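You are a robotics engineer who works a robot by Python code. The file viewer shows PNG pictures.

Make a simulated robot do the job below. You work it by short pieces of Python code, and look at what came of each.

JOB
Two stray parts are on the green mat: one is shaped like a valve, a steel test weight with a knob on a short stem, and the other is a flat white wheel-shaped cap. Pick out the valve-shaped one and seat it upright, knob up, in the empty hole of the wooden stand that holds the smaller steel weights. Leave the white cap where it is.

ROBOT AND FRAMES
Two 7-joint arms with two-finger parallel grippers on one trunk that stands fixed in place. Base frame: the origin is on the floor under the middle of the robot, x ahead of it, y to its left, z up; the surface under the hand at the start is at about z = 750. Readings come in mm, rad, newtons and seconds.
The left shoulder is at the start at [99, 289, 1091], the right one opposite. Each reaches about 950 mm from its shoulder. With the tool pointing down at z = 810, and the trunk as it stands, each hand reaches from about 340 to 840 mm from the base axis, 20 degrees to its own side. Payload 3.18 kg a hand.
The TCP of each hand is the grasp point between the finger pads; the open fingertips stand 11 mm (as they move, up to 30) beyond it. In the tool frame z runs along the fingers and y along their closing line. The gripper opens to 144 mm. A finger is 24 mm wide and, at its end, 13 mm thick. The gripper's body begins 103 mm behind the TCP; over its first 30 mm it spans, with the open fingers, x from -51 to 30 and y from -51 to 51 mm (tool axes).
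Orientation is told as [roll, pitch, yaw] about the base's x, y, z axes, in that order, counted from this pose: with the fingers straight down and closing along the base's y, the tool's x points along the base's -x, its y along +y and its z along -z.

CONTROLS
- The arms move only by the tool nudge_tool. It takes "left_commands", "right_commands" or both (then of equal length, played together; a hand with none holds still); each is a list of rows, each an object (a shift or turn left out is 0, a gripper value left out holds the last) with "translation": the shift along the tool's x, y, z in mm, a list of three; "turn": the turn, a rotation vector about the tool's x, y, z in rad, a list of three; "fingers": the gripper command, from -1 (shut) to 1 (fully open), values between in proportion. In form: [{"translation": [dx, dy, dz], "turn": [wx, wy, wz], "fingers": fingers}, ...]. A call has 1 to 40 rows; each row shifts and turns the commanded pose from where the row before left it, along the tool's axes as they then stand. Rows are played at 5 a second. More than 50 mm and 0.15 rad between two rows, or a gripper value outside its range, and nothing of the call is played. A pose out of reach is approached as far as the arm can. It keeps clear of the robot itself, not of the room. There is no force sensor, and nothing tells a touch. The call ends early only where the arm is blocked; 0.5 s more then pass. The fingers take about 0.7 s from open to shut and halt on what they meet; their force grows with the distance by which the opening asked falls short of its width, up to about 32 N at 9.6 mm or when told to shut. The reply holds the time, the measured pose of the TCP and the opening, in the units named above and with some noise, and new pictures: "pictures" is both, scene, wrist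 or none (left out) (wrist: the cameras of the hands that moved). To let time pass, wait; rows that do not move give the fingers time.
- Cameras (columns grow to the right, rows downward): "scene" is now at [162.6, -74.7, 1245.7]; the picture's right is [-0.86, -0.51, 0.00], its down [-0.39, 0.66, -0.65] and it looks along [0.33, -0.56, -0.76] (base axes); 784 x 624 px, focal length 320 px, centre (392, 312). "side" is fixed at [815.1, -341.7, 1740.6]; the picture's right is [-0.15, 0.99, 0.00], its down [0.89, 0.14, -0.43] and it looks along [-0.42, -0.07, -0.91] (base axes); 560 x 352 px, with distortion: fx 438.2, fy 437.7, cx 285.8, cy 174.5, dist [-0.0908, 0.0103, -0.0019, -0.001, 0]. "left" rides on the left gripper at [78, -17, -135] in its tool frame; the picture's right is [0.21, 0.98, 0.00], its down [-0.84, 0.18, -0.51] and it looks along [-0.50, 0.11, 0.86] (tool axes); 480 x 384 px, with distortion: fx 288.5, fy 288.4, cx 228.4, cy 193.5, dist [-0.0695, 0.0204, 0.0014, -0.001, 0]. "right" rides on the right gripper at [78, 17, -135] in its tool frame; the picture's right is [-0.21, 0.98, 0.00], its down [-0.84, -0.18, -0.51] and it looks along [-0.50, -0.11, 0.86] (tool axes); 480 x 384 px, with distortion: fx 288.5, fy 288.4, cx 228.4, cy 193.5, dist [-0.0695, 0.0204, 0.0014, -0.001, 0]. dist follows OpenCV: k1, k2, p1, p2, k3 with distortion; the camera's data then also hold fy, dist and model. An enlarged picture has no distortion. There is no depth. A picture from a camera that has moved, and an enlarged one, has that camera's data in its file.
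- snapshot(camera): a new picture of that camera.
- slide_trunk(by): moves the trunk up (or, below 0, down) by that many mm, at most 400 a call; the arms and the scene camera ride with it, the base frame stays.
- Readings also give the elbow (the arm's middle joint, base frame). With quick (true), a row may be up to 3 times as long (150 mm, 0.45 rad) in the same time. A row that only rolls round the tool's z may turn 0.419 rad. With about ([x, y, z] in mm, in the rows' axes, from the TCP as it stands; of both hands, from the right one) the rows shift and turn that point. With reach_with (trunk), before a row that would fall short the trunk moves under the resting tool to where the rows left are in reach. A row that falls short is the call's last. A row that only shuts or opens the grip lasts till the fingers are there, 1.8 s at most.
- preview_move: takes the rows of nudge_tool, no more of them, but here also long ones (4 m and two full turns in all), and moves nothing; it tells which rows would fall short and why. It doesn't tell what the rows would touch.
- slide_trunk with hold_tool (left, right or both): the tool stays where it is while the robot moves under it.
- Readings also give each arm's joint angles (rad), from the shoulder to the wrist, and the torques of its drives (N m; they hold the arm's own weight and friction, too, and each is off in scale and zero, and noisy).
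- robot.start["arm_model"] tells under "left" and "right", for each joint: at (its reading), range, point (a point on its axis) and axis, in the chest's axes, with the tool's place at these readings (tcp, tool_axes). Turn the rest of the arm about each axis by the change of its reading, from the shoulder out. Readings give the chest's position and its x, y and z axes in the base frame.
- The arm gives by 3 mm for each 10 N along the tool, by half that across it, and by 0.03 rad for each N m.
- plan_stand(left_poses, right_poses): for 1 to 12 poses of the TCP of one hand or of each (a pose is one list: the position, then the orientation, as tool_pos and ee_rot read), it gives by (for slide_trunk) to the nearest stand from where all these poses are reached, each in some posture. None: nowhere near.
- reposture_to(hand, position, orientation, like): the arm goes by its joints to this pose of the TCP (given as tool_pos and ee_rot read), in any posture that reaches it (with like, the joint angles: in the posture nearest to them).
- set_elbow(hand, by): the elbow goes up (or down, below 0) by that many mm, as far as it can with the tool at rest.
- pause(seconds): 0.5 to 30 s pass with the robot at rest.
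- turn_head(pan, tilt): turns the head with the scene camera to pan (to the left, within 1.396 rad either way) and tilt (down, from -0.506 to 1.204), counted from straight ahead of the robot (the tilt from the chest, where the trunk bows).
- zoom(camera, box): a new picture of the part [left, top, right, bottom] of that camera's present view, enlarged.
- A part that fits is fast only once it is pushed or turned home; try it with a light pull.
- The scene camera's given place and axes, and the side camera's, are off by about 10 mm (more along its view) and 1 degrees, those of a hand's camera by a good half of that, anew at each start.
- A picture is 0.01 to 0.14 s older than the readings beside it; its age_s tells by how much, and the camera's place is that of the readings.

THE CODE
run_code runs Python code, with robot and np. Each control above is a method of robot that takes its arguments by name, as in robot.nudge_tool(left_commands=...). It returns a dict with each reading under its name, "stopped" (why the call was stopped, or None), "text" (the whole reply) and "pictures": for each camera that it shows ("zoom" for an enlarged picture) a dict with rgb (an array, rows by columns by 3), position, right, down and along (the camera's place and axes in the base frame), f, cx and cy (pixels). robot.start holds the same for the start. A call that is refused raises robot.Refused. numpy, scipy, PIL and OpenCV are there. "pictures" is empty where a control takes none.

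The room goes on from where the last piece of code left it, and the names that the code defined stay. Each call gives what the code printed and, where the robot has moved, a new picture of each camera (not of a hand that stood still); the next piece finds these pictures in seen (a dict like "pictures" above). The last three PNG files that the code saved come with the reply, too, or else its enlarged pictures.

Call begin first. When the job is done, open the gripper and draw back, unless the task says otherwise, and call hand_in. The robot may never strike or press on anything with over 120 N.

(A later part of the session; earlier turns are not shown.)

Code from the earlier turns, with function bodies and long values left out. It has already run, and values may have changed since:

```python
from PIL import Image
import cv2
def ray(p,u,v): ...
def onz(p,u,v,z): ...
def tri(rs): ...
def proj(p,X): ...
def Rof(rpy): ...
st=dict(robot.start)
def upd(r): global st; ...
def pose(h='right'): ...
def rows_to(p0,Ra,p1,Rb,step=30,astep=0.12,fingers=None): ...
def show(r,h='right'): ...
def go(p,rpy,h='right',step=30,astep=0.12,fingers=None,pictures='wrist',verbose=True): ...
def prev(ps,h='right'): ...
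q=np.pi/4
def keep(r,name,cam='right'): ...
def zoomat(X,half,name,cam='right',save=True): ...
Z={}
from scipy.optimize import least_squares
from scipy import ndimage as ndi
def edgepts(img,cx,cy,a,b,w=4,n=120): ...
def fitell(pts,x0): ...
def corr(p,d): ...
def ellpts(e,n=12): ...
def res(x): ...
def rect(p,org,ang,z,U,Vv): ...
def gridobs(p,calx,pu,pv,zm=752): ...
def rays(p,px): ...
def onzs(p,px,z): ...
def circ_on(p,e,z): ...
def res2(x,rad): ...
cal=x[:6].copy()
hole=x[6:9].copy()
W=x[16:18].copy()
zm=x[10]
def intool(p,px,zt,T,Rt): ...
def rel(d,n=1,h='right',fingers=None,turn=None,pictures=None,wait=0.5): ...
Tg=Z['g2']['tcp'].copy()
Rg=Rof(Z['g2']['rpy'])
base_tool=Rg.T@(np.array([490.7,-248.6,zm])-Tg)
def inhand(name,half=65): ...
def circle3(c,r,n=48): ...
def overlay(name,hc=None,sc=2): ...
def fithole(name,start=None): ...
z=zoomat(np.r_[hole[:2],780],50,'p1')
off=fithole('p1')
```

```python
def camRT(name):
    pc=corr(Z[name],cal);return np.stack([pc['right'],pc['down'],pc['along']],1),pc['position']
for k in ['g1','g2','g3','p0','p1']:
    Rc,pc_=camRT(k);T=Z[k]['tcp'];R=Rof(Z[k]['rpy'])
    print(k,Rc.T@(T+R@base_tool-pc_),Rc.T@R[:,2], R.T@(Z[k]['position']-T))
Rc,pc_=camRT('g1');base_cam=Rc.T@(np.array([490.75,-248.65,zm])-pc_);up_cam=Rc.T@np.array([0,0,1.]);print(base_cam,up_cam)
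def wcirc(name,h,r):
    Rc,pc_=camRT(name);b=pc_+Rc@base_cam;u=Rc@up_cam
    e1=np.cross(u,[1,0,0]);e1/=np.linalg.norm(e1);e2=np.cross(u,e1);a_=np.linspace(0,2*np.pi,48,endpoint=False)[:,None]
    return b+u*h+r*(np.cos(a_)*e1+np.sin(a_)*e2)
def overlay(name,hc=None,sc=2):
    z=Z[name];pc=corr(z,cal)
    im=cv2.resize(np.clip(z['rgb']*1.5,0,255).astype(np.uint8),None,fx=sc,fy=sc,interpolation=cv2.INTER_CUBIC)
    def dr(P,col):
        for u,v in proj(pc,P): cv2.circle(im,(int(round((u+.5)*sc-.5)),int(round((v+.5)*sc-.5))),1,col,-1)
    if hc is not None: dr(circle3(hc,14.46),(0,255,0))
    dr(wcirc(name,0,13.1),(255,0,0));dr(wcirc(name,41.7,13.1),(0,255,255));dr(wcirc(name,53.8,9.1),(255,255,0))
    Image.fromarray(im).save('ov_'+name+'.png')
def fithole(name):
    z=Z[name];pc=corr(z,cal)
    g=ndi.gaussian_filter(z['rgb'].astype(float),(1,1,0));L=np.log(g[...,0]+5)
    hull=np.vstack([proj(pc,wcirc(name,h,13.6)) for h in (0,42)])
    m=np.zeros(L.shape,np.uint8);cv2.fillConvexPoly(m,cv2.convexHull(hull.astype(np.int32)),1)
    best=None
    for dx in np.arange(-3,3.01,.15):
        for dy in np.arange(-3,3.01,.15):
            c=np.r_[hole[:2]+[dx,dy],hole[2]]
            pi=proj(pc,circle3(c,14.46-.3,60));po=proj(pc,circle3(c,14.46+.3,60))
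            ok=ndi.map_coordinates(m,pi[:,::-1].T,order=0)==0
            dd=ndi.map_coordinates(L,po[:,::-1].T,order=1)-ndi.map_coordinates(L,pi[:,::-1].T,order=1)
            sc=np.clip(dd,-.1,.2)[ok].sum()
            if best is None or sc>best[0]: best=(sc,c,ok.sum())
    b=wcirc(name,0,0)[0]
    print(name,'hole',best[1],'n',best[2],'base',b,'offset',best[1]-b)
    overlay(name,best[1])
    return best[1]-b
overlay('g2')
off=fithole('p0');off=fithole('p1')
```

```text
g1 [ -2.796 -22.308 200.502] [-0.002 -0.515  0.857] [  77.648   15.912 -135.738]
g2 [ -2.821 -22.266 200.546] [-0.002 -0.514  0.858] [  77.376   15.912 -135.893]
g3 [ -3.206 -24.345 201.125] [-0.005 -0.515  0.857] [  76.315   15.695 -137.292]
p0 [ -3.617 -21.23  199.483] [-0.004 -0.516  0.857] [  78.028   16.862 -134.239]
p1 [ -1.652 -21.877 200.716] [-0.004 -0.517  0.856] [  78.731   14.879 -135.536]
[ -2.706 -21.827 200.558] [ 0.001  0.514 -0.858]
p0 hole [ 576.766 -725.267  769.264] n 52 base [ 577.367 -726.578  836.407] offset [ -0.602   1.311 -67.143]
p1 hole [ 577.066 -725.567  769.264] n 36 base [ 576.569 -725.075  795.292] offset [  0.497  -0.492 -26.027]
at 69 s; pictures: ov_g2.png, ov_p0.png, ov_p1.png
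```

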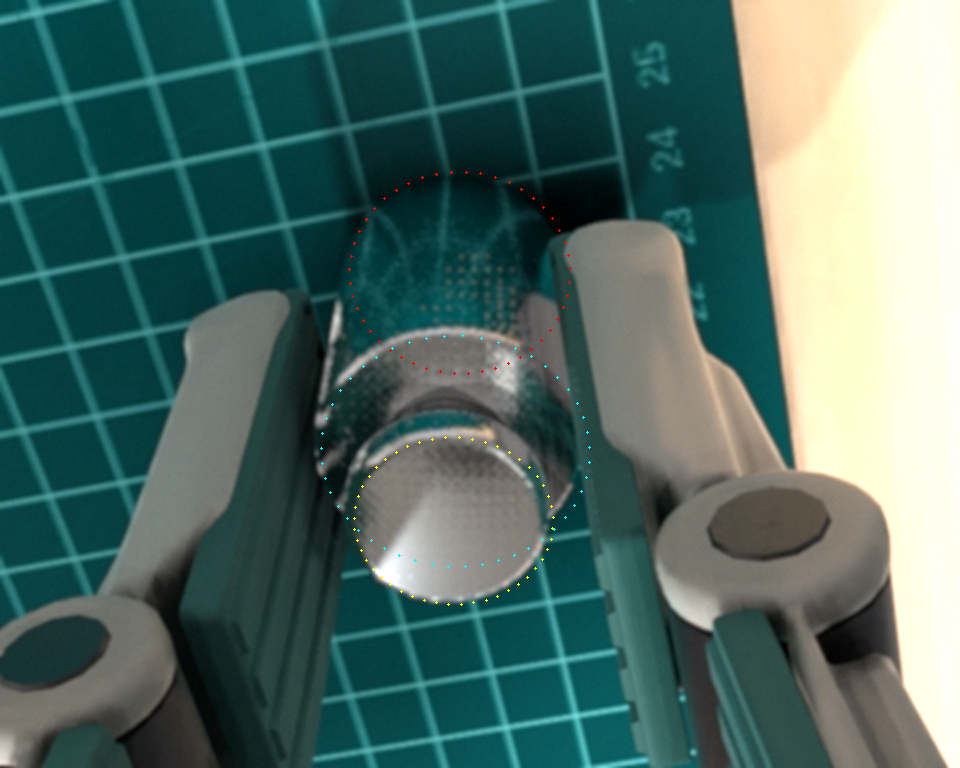

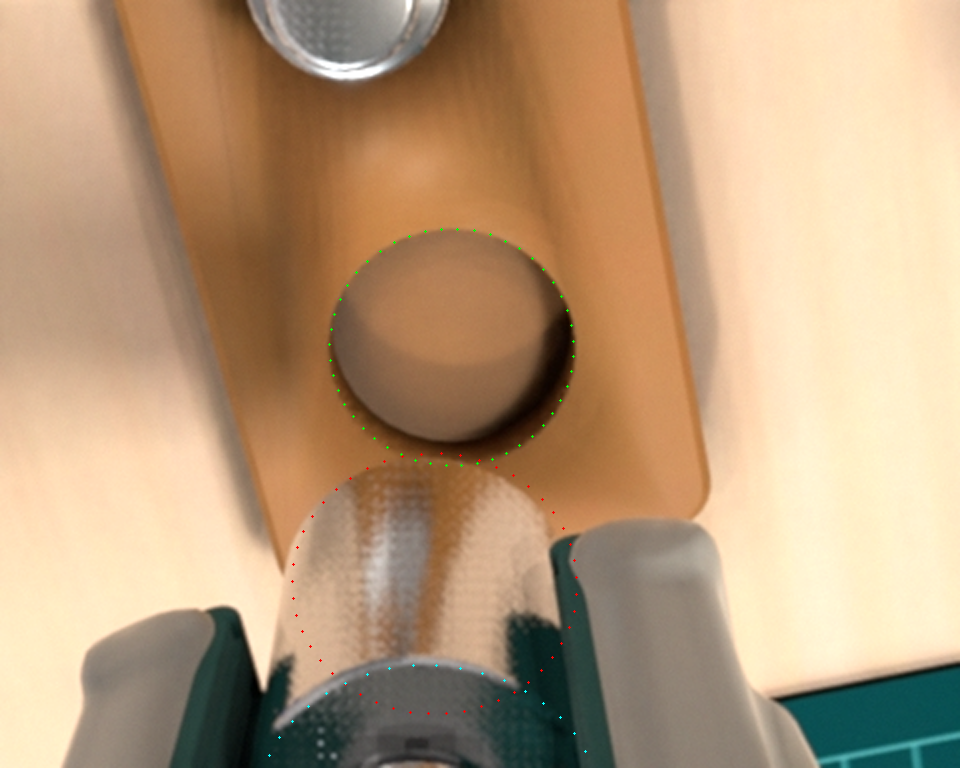

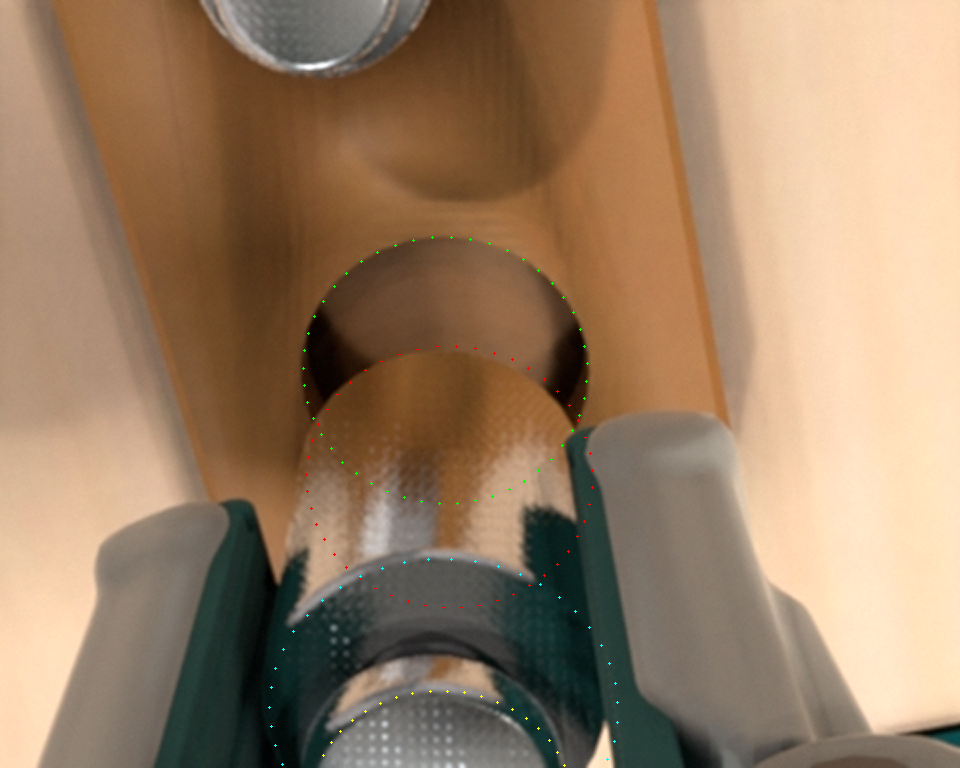

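```python
base_cam=base_cam+np.array([-0.7,0.1,0])
off=fithole('p1')
rel([off[0],off[1],-21],n=6,wait=0.6)
z=zoomat(np.r_[hole[:2],776],45,'p2');off=fithole('p2')
import os;os.remove('ov_p1.png')
zs=robot.zoom(camera='scene',box=[355,180,405,230])
Image.fromarray(zs['pictures']['zoom']['rgb']).save('sc.png')
zs=robot.zoom(camera='side',box=[105,205,175,265])
Image.fromarray(zs['pictures']['zoom']['rgb']).save('sd.png')
```

```text
p1 hole [ 577.066 -725.717  769.264] n 36 base [ 577.022 -725.616  795.341] offset [  0.044  -0.101 -26.077]
pos [576.2, -724.7, 823.5] rot [-0.001, 0.001, 0.783] w 26.1 tq [17.63, 6.55, 9.08, -2.26, 0.02, -0.05, -0.05]
p2 hole [ 576.616 -725.267  769.264] n 33 base [ 576.796 -724.757  773.252] offset [-0.18  -0.51  -3.988]
at 71 s; pictures: scene, right, side, ov_p2.png, sc.png, sd.png
```

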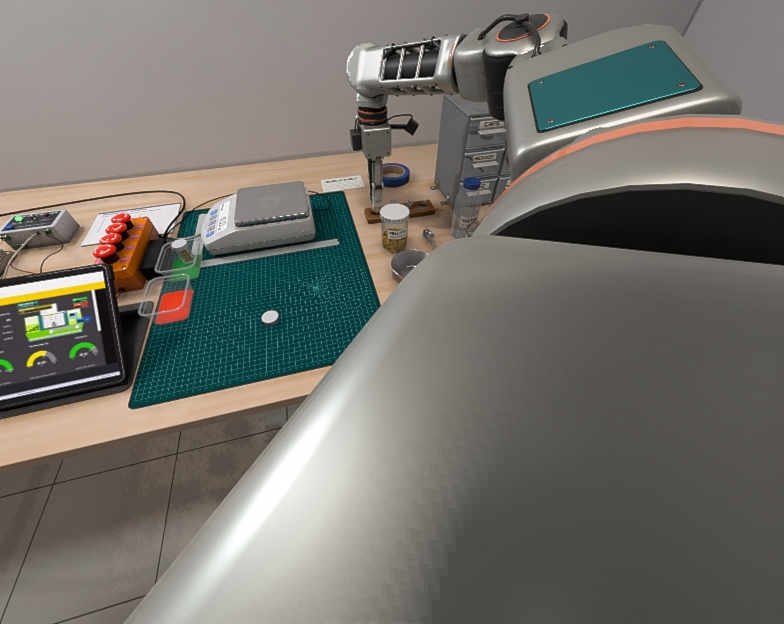

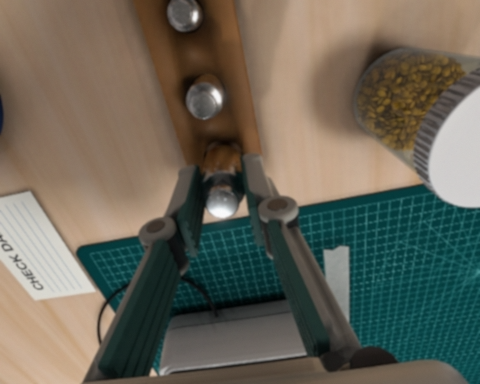

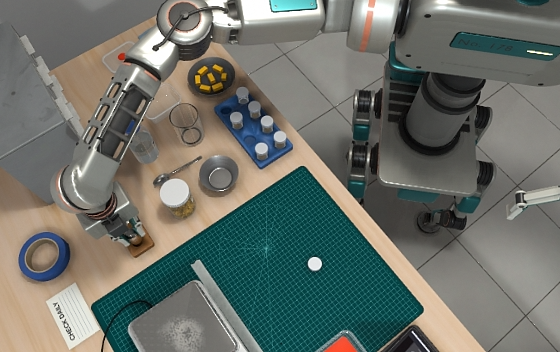

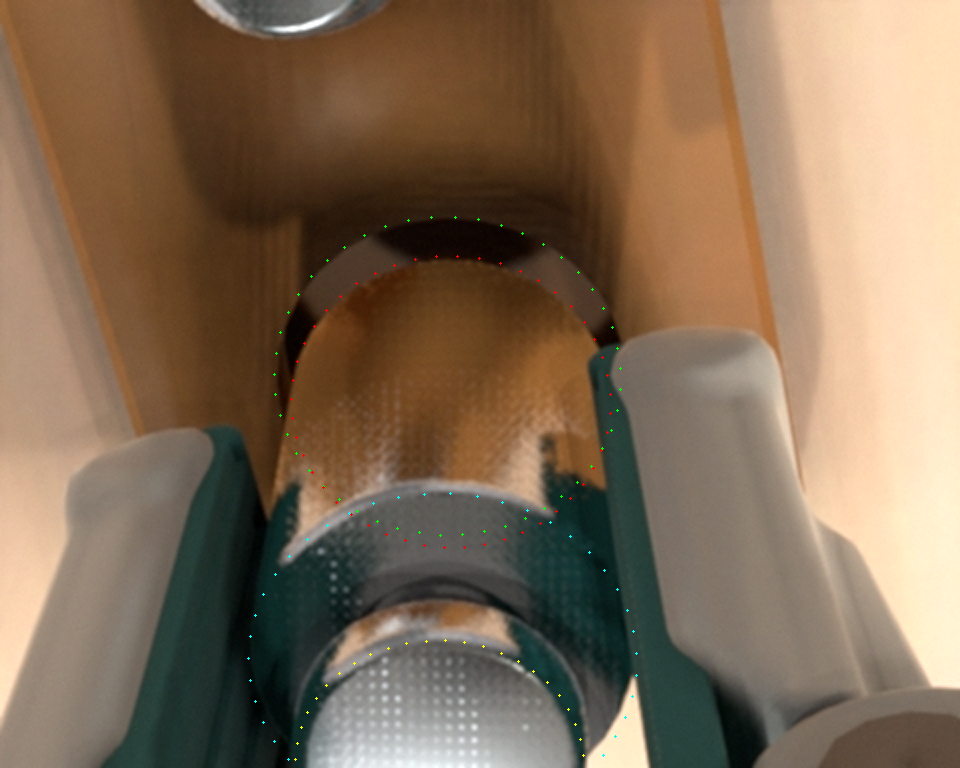

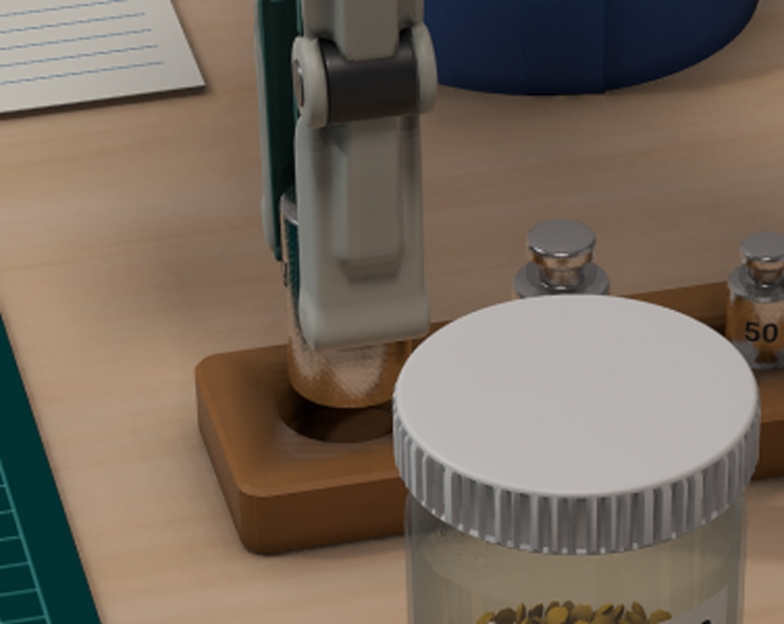

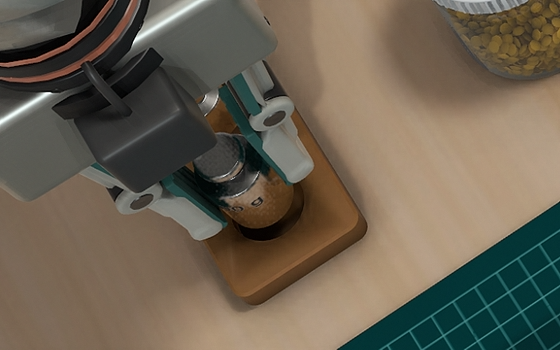

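```python
def look3(name):
    z=zoomat(np.r_[hole[:2],772],40,name)
    a=robot.zoom(camera='scene',box=[362,197,397,225])['pictures']['zoom']
    b=robot.zoom(camera='side',box=[116,226,161,254])['pictures']['zoom']
    Z[name+'_sc']=a;Z[name+'_sd']=b
    for n_,im,s in [('a',z['rgb'],2),('b',a['rgb'],1),('c',b['rgb'],1.5)]:
        Image.fromarray(cv2.resize(np.clip(im*1.6,0,255).astype(np.uint8),None,fx=s,fy=s,interpolation=cv2.INTER_CUBIC)).save(f'l_{name}_{n_}.png')
rel([0.85,0.55,-4],n=2,wait=0.6)
look3('p3')
```

```text
pos [575.2, -724.5, 819.6] rot [-0.001, 0.001, 0.783] w 26.1 tq [17.84, 6.45, 8.89, -2.1, -0.02, -0.05, -0.04]
at 73 s; pictures: scene, right, side, l_p3_a.png, l_p3_b.png, l_p3_c.png
```

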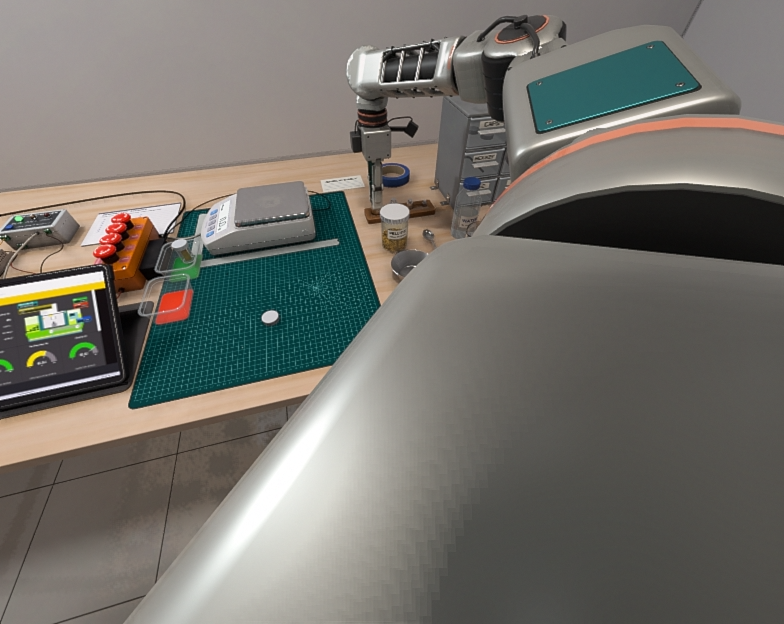

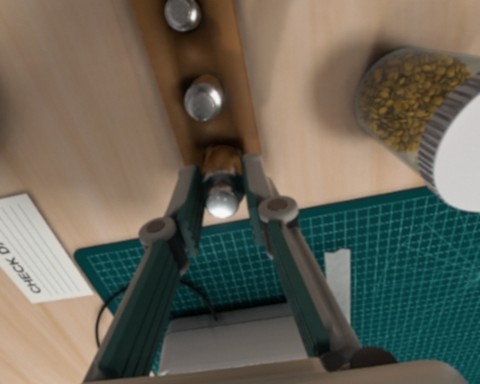

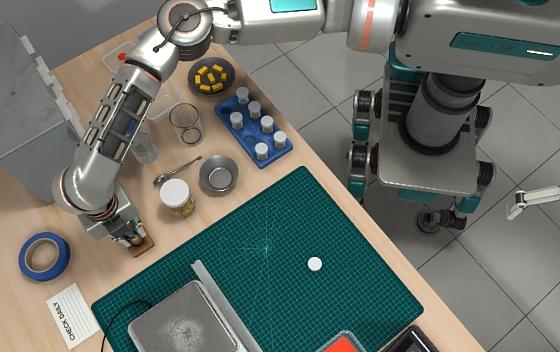

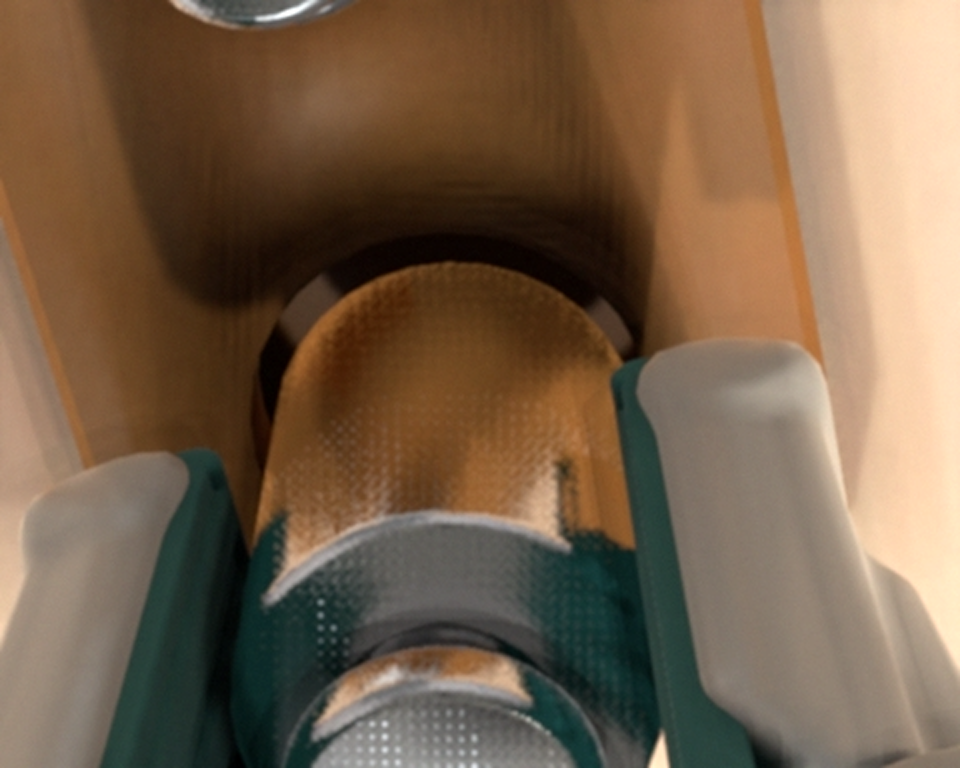

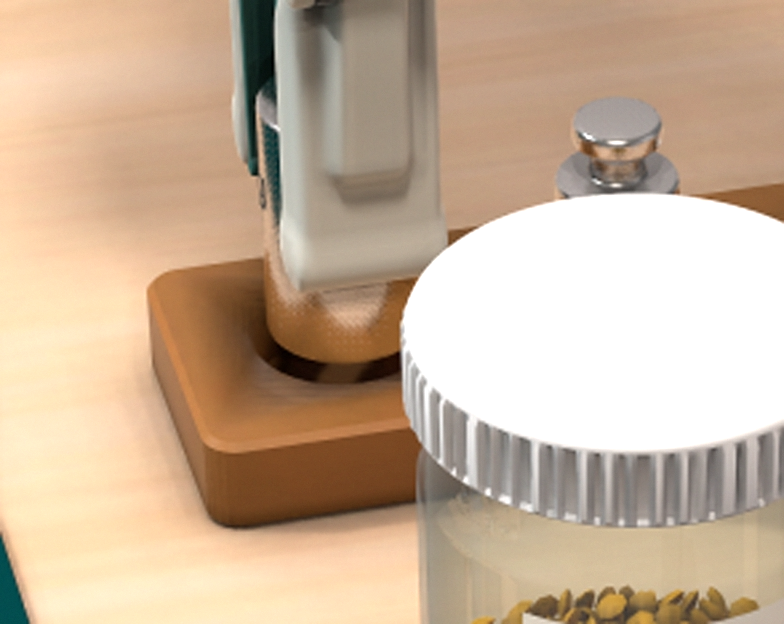

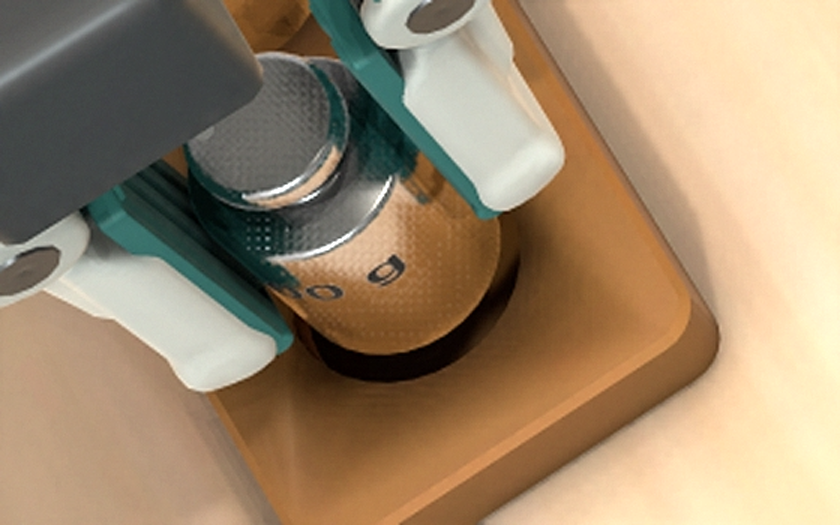

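```python
def fit3(name,obs):
    cams=[corr(Z[name],cal),Z[name+'_sc'],Z[name+'_sd']];sc=[2,1,1.5]
    def res(y):
        out=[]
        for i,(p,s,(hp,wp)) in enumerate(zip(cams,sc,obs)):
            c=y[5+2*i:7+2*i]
            H=onzs(p,(np.array(hp)+.5)/s-.5,766)[:,:2];Wp=onzs(p,(np.array(wp)+.5)/s-.5,766+y[2])[:,:2]
            wt=[10,4,5][i]
            out+=list(wt*(np.linalg.norm(H-c,axis=1)-y[3]))+list(wt*(np.linalg.norm(Wp-c-y[:2],axis=1)-y[4]))
        return np.r_[out,(y[3]-14.6)/.2,(y[4]-13.0)/.2]
    y0=[0,0,3,14.6,13]
    for p,s,(hp,wp) in zip(cams,sc,obs):
        H=onzs(p,np.array(hp)/s,766)[:,:2];A=np.c_[2*H,np.ones(len(H))];y0+=list(np.linalg.lstsq(A,(H**2).sum(1),rcond=None)[0][:2])
    s=least_squares(res,y0);print('weight-hole dx,dy,gap,rh,rw',s.x[:5],'sd',np.sqrt(np.diag(np.linalg.inv(s.jac.T@s.jac)))[:3],'rms',np.sqrt(np.mean(s.fun**2)))
    return s.x
y=fit3('p3',[([(252,415),(260,355),(290,300),(330,268),(390,241),(450,233),(510,241),(570,270),(610,305),(637,350)],[(283,385),(300,342),(340,298),(390,272),(450,262),(510,272),(560,298),(600,335),(620,362)]),
([(253,346),(260,361),(280,374),(310,381),(340,382),(370,380),(400,373)],[(267,325),(275,341),(300,356),(340,364),(375,362),(400,355)]),
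([(325,362),(350,377),(390,382),(440,368),(480,339),(505,300),(519,260)],[(315,328),(345,348),(385,355),(430,344),(470,310),(493,268),(500,230)])])
print(np.array([robot.snapshot(camera='right')['pictures']['right']['position'] for i in range(3)]),Z['p2']['position'],Z['p3']['position'])
```

```text
weight-hole dx,dy,gap,rh,rw [-0.778 -0.127  2.598 14.916 12.984] sd [0.067 0.066 0.152] rms 1.2189152337398512
[[ 509.8 -766.2  953.2]
 [ 509.8 -766.2  953.2]
 [ 509.8 -766.2  953.2]] [ 509.6 -767.2  957.1] [ 509.8 -766.2  953.2]
at 73 s; pictures: none, as the robot has not moved
```

```python
for nm,prim,pfl in [('p0',(222,231.8),(222,220.7)),('h8',(232,269),(232,253.5)),('h7',(232,256),(232,244.5))]:
    pc=corr(Z[nm],cal);a_=onz(pc,*prim,766);o,d=ray(pc,*pfl)
    t=np.linalg.norm(a_[:2]-o[:2])/np.linalg.norm(d[:2]);print(nm,'depth',766-(o+d*t)[2])
rel([0.7,0.1,0],n=1,wait=0)
rel([0,0,-6],n=4,wait=0.6)
look3('p4');print(Z['p4']['position'])
```

```text
p0 depth 7.516302406323007
h8 depth 7.730405645635869
h7 depth 7.769731203173933
pos [576.4, -723.7, 819.1] rot [-0.001, 0.001, 0.781] w 26.1 tq [17.2, 7.09, 8.93, -2.34, 0.07, -0.12, -0.03]
pos [577.1, -723.5, 813.0] rot [-0.001, 0.001, 0.783] w 26.1 tq [17.48, 7.03, 8.62, -2.41, 0.0, 0.03, -0.04]
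[ 510.2 -767.7  948. ]
at 75 s; pictures: scene, right, side, l_p4_a.png, l_p4_b.png, l_p4_c.png
```

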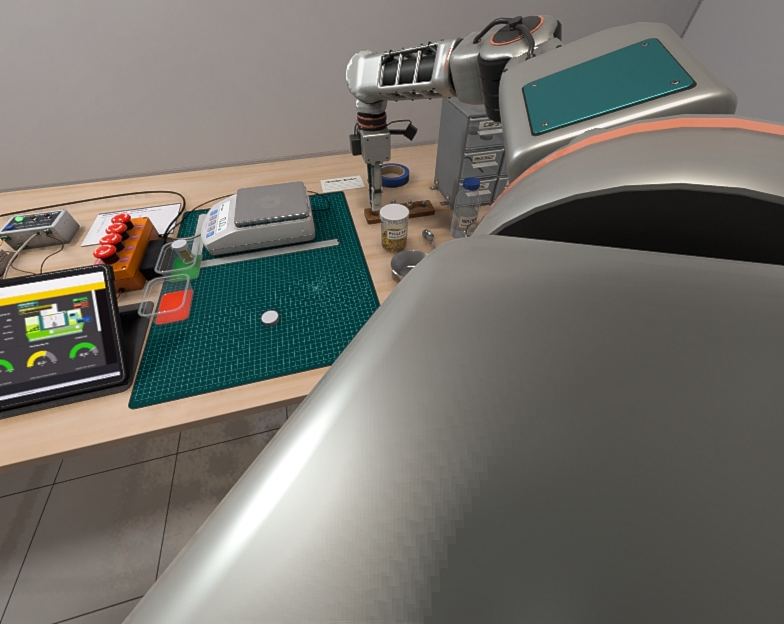

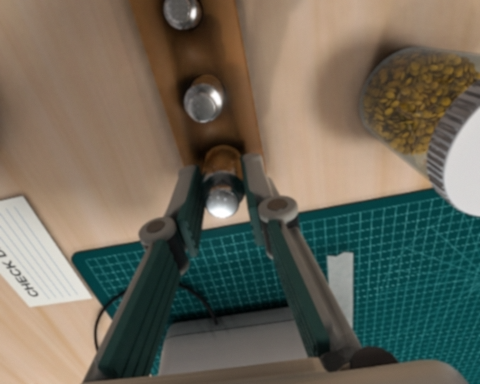

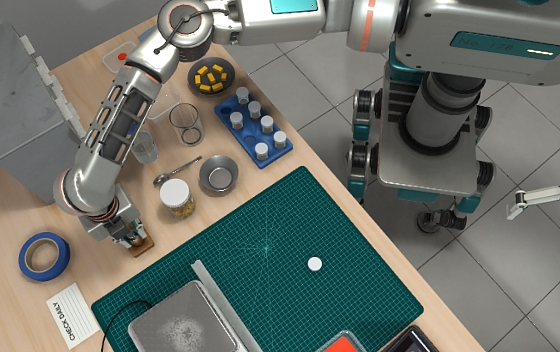

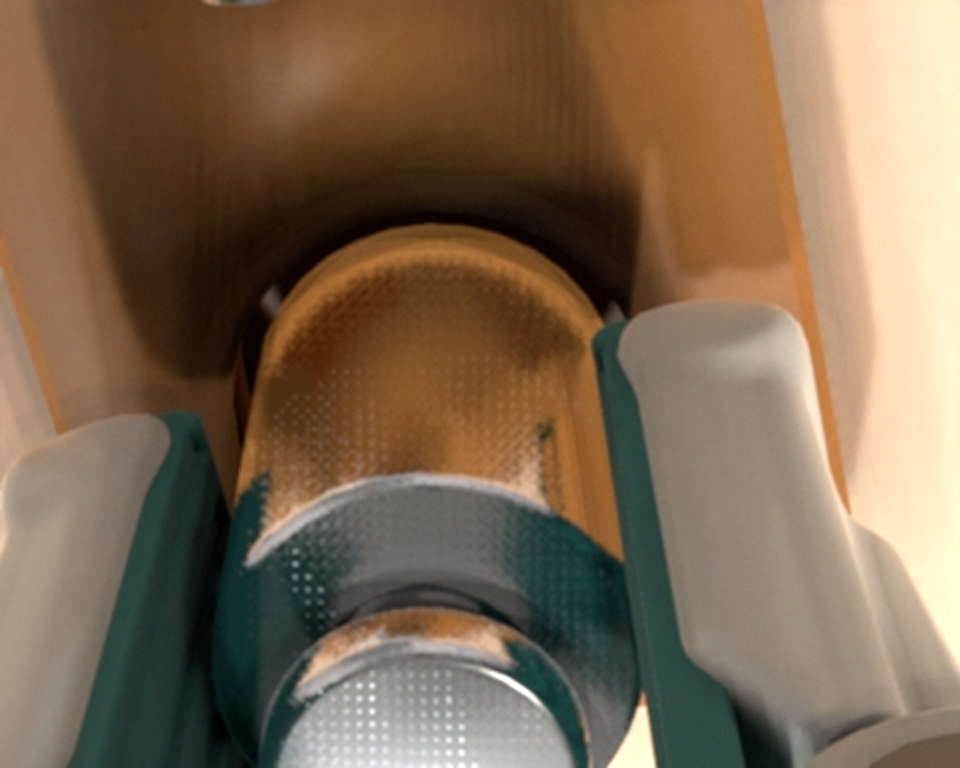

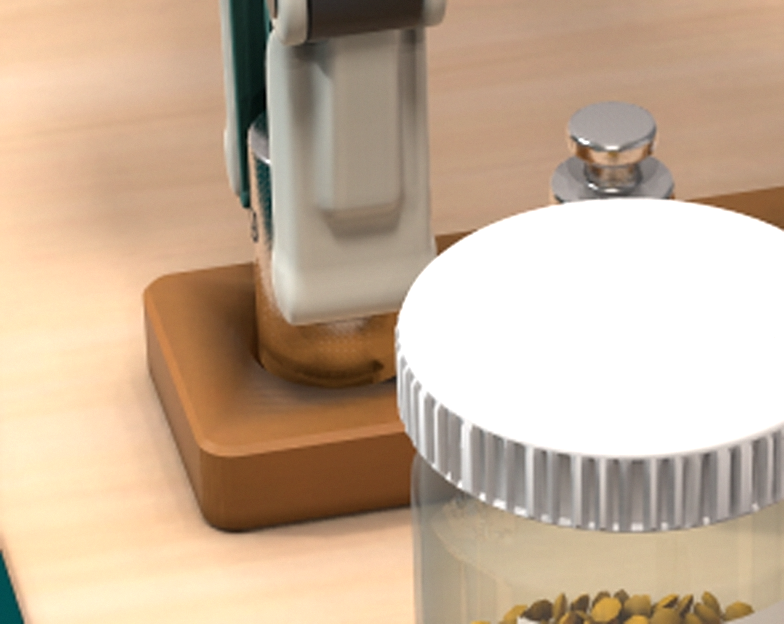

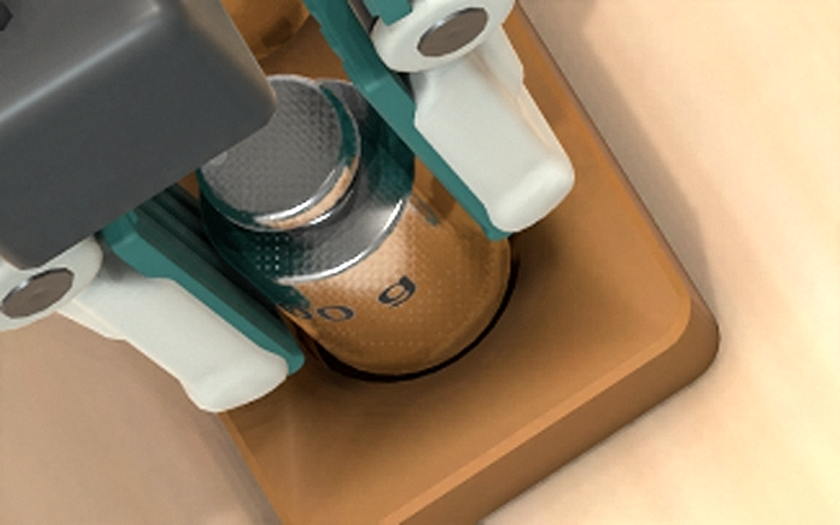

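```python
rel([0,0,-3],n=2,wait=0.6)
rel([0,0,-2.2],n=2,wait=0.6)
look3('p5');print(Z['p5']['position'])
```

```text
pos [578.3, -723.4, 809.2] rot [-0.001, 0.001, 0.783] w 26.1 tq [17.87, 6.48, 8.74, -2.28, -0.04, 0.0, 0.0]
pos [576.8, -724.2, 807.6] rot [-0.001, 0.001, 0.783] w 26.1 tq [17.77, 6.5, 8.68, -2.29, -0.01, 0.0, -0.06]
[ 510.1 -767.9  943.3]
at 78 s; pictures: scene, right, side, l_p5_a.png, l_p5_b.png, l_p5_c.png
```

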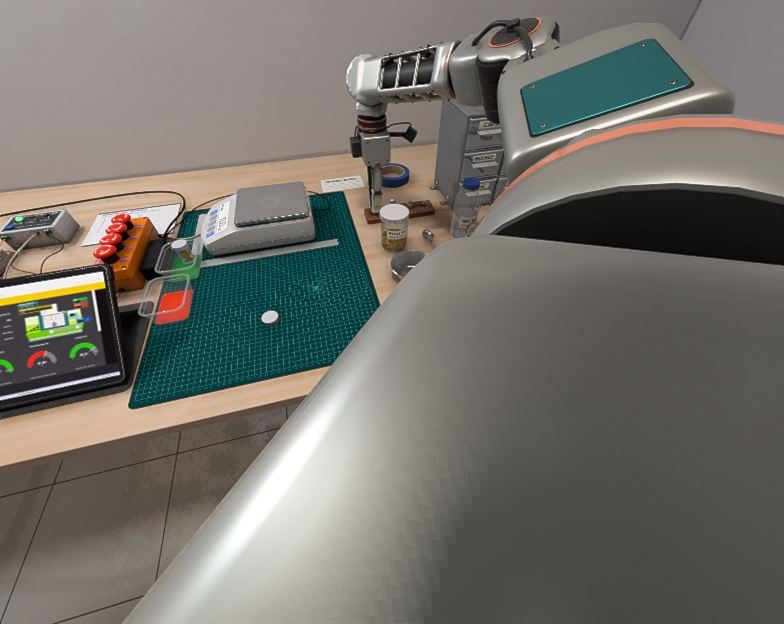

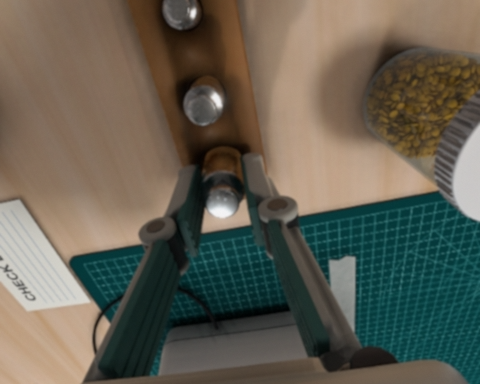

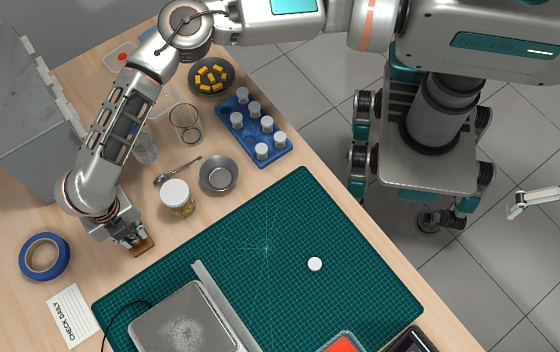

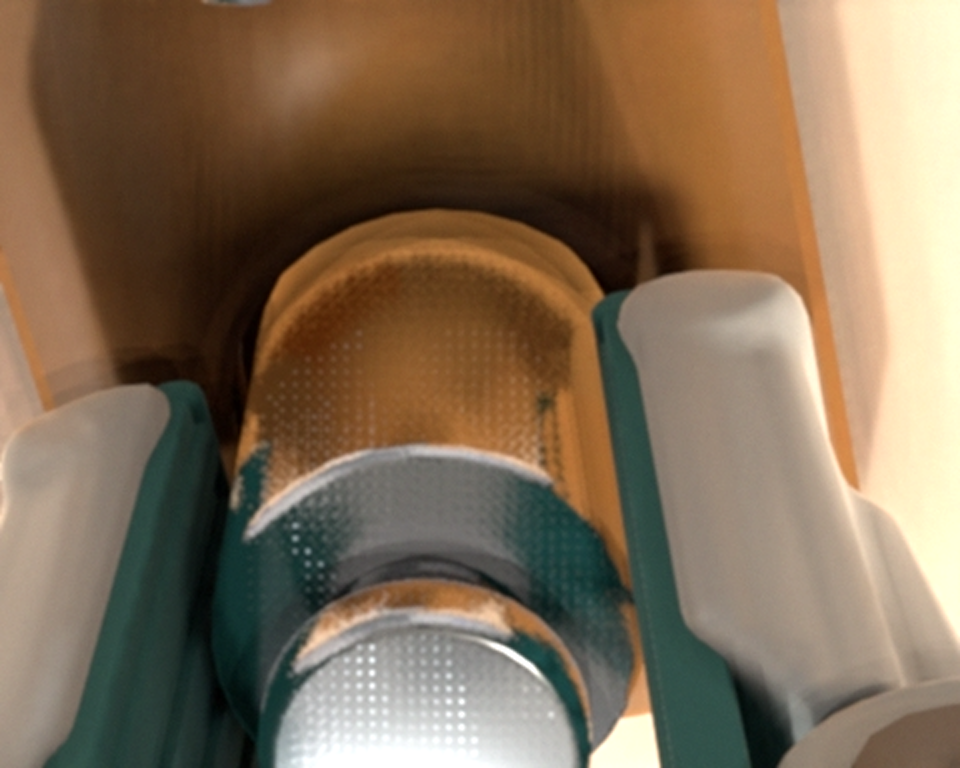

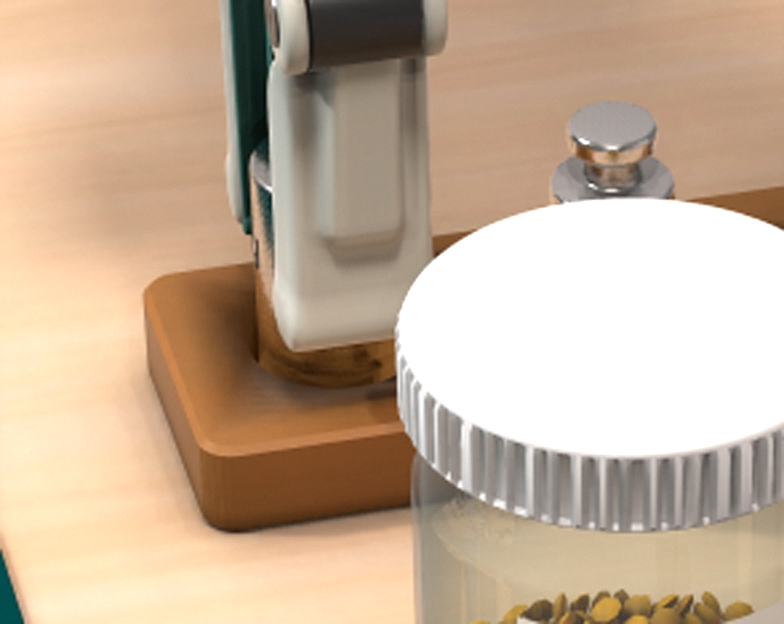

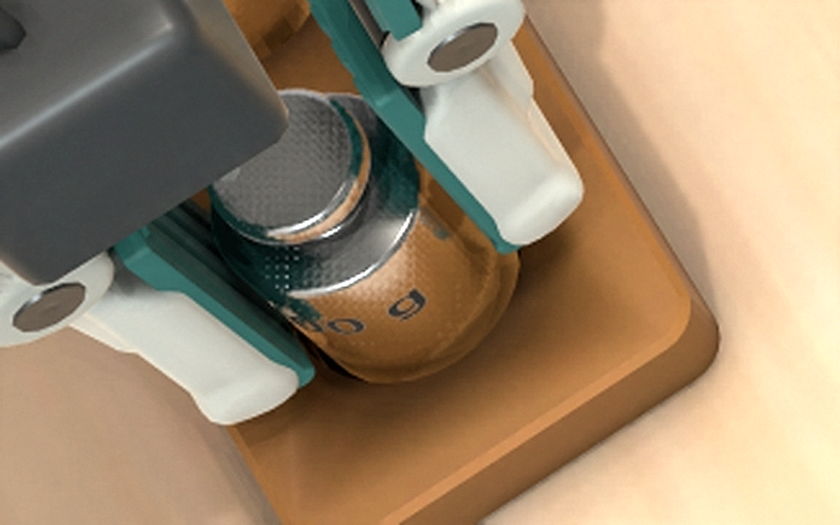

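```python
rel([0,0,-1.5],n=2,wait=0.6)
look3('p6');print(Z['p6']['position'])
def shift(a,b,box):
    x0,y0,x1,y1=box
    A=cv2.cvtColor(a,cv2.COLOR_RGB2GRAY).astype(np.float32);B=cv2.cvtColor(b,cv2.COLOR_RGB2GRAY).astype(np.float32)
    m=cv2.matchTemplate(B,A[y0:y1,x0:x1],cv2.TM_CCOEFF_NORMED);_,v,_,l=cv2.minMaxLoc(m);return l[0]-x0,l[1]-y0,round(v,3)
print('finger',shift(Z['p5_sc']['rgb'],Z['p6_sc']['rgb'],(270,20,430,260)),'ref',shift(Z['p5_sc']['rgb'],Z['p6_sc']['rgb'],(540,90,690,200)))
```

```text
pos [577.6, -723.8, 804.5] rot [-0.001, 0.001, 0.783] w 26.1 tq [17.53, 6.17, 8.8, -2.22, -0.02, -0.04, -0.02]
[ 510.3 -767.9  941. ]
finger (0, 10, 0.996) ref (0, 0, 0.997)
at 79 s; pictures: scene, side, l_p6_a.png, l_p6_b.png, l_p6_c.png
```

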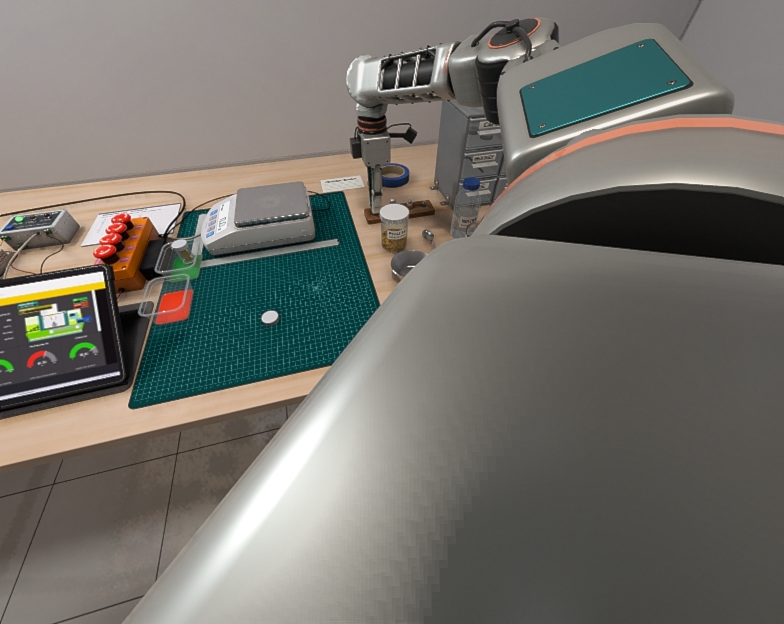

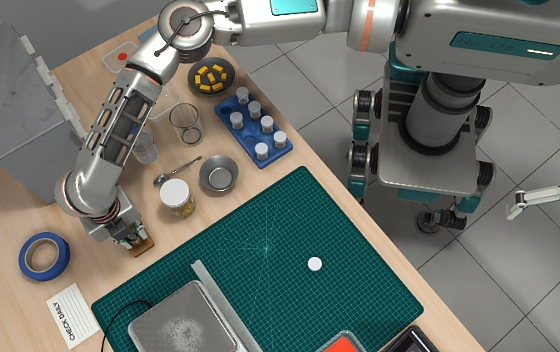

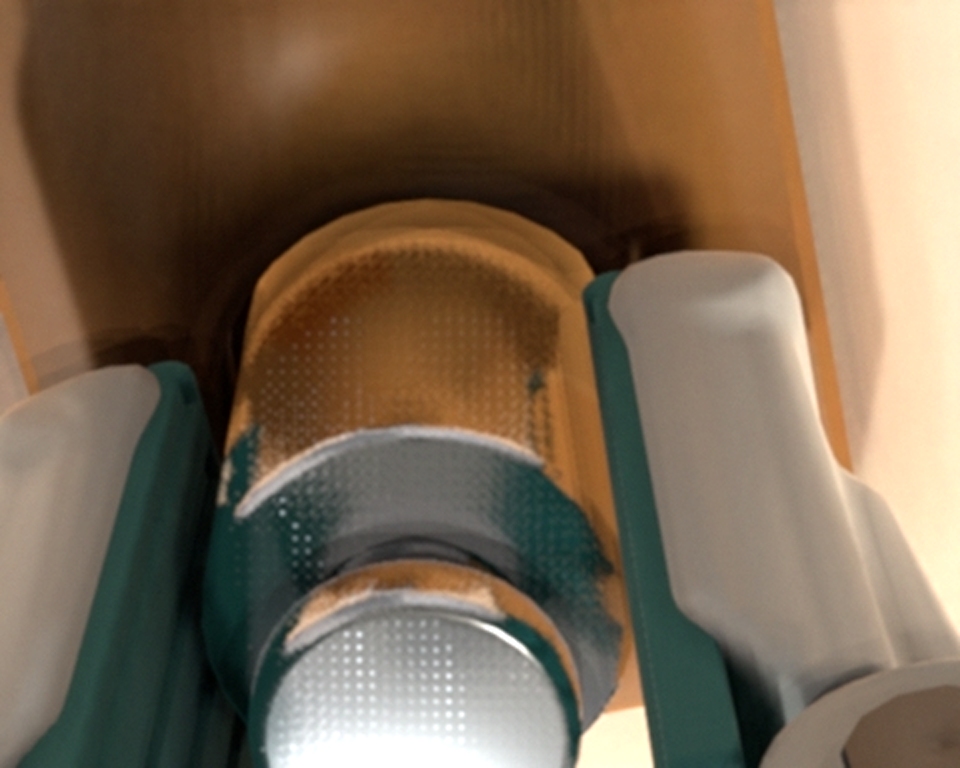

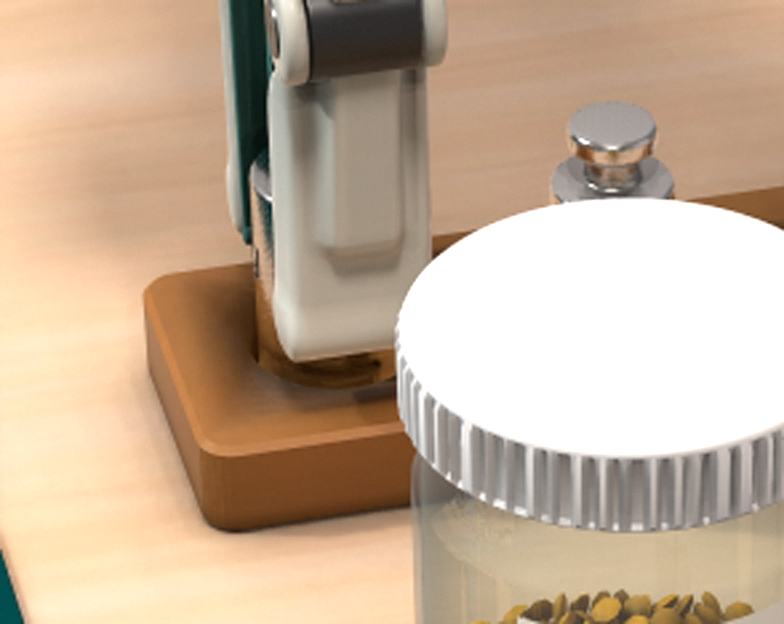

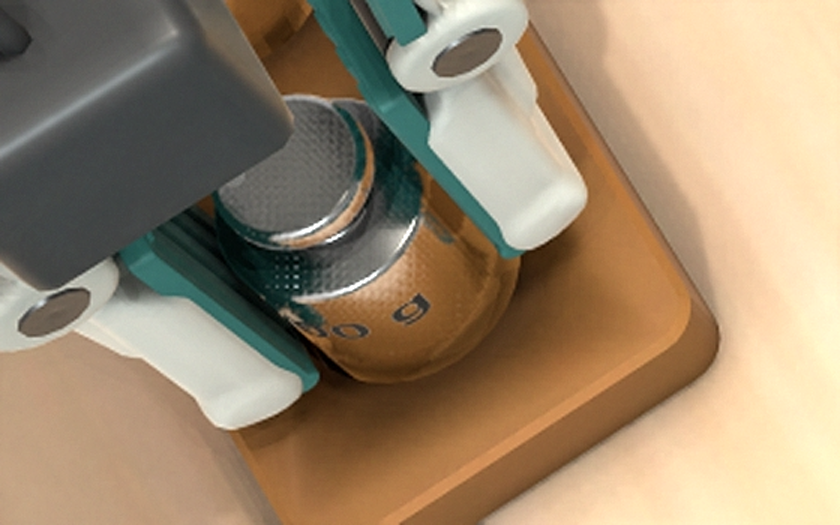

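```python
last=Z['p6_sc']['rgb']
for i in range(3):
    rel([0,0,-1.2],n=1,wait=0.7)
    a=robot.zoom(camera='scene',box=[362,197,397,225])['pictures']['zoom']['rgb']
    f_=shift(last,a,(270,20,430,260));r_=shift(last,a,(540,90,690,200));print(f_,r_);last=a
    if f_[1]-r_[1]<3 or st['right_joint torques'][0]<16.3: break
look3('p7');print(Z['p7']['position'])
```

```text
pos [577.6, -723.9, 804.2] rot [-0.001, 0.001, 0.783] w 26.1 tq [17.54, 6.01, 8.3, -2.09, -0.03, 0.0, -0.02]
(0, 2, 0.999) (0, 0, 0.973)
[ 510.4 -767.8  940.7]
at 81 s; pictures: scene, side, l_p7_a.png, l_p7_b.png, l_p7_c.png
```

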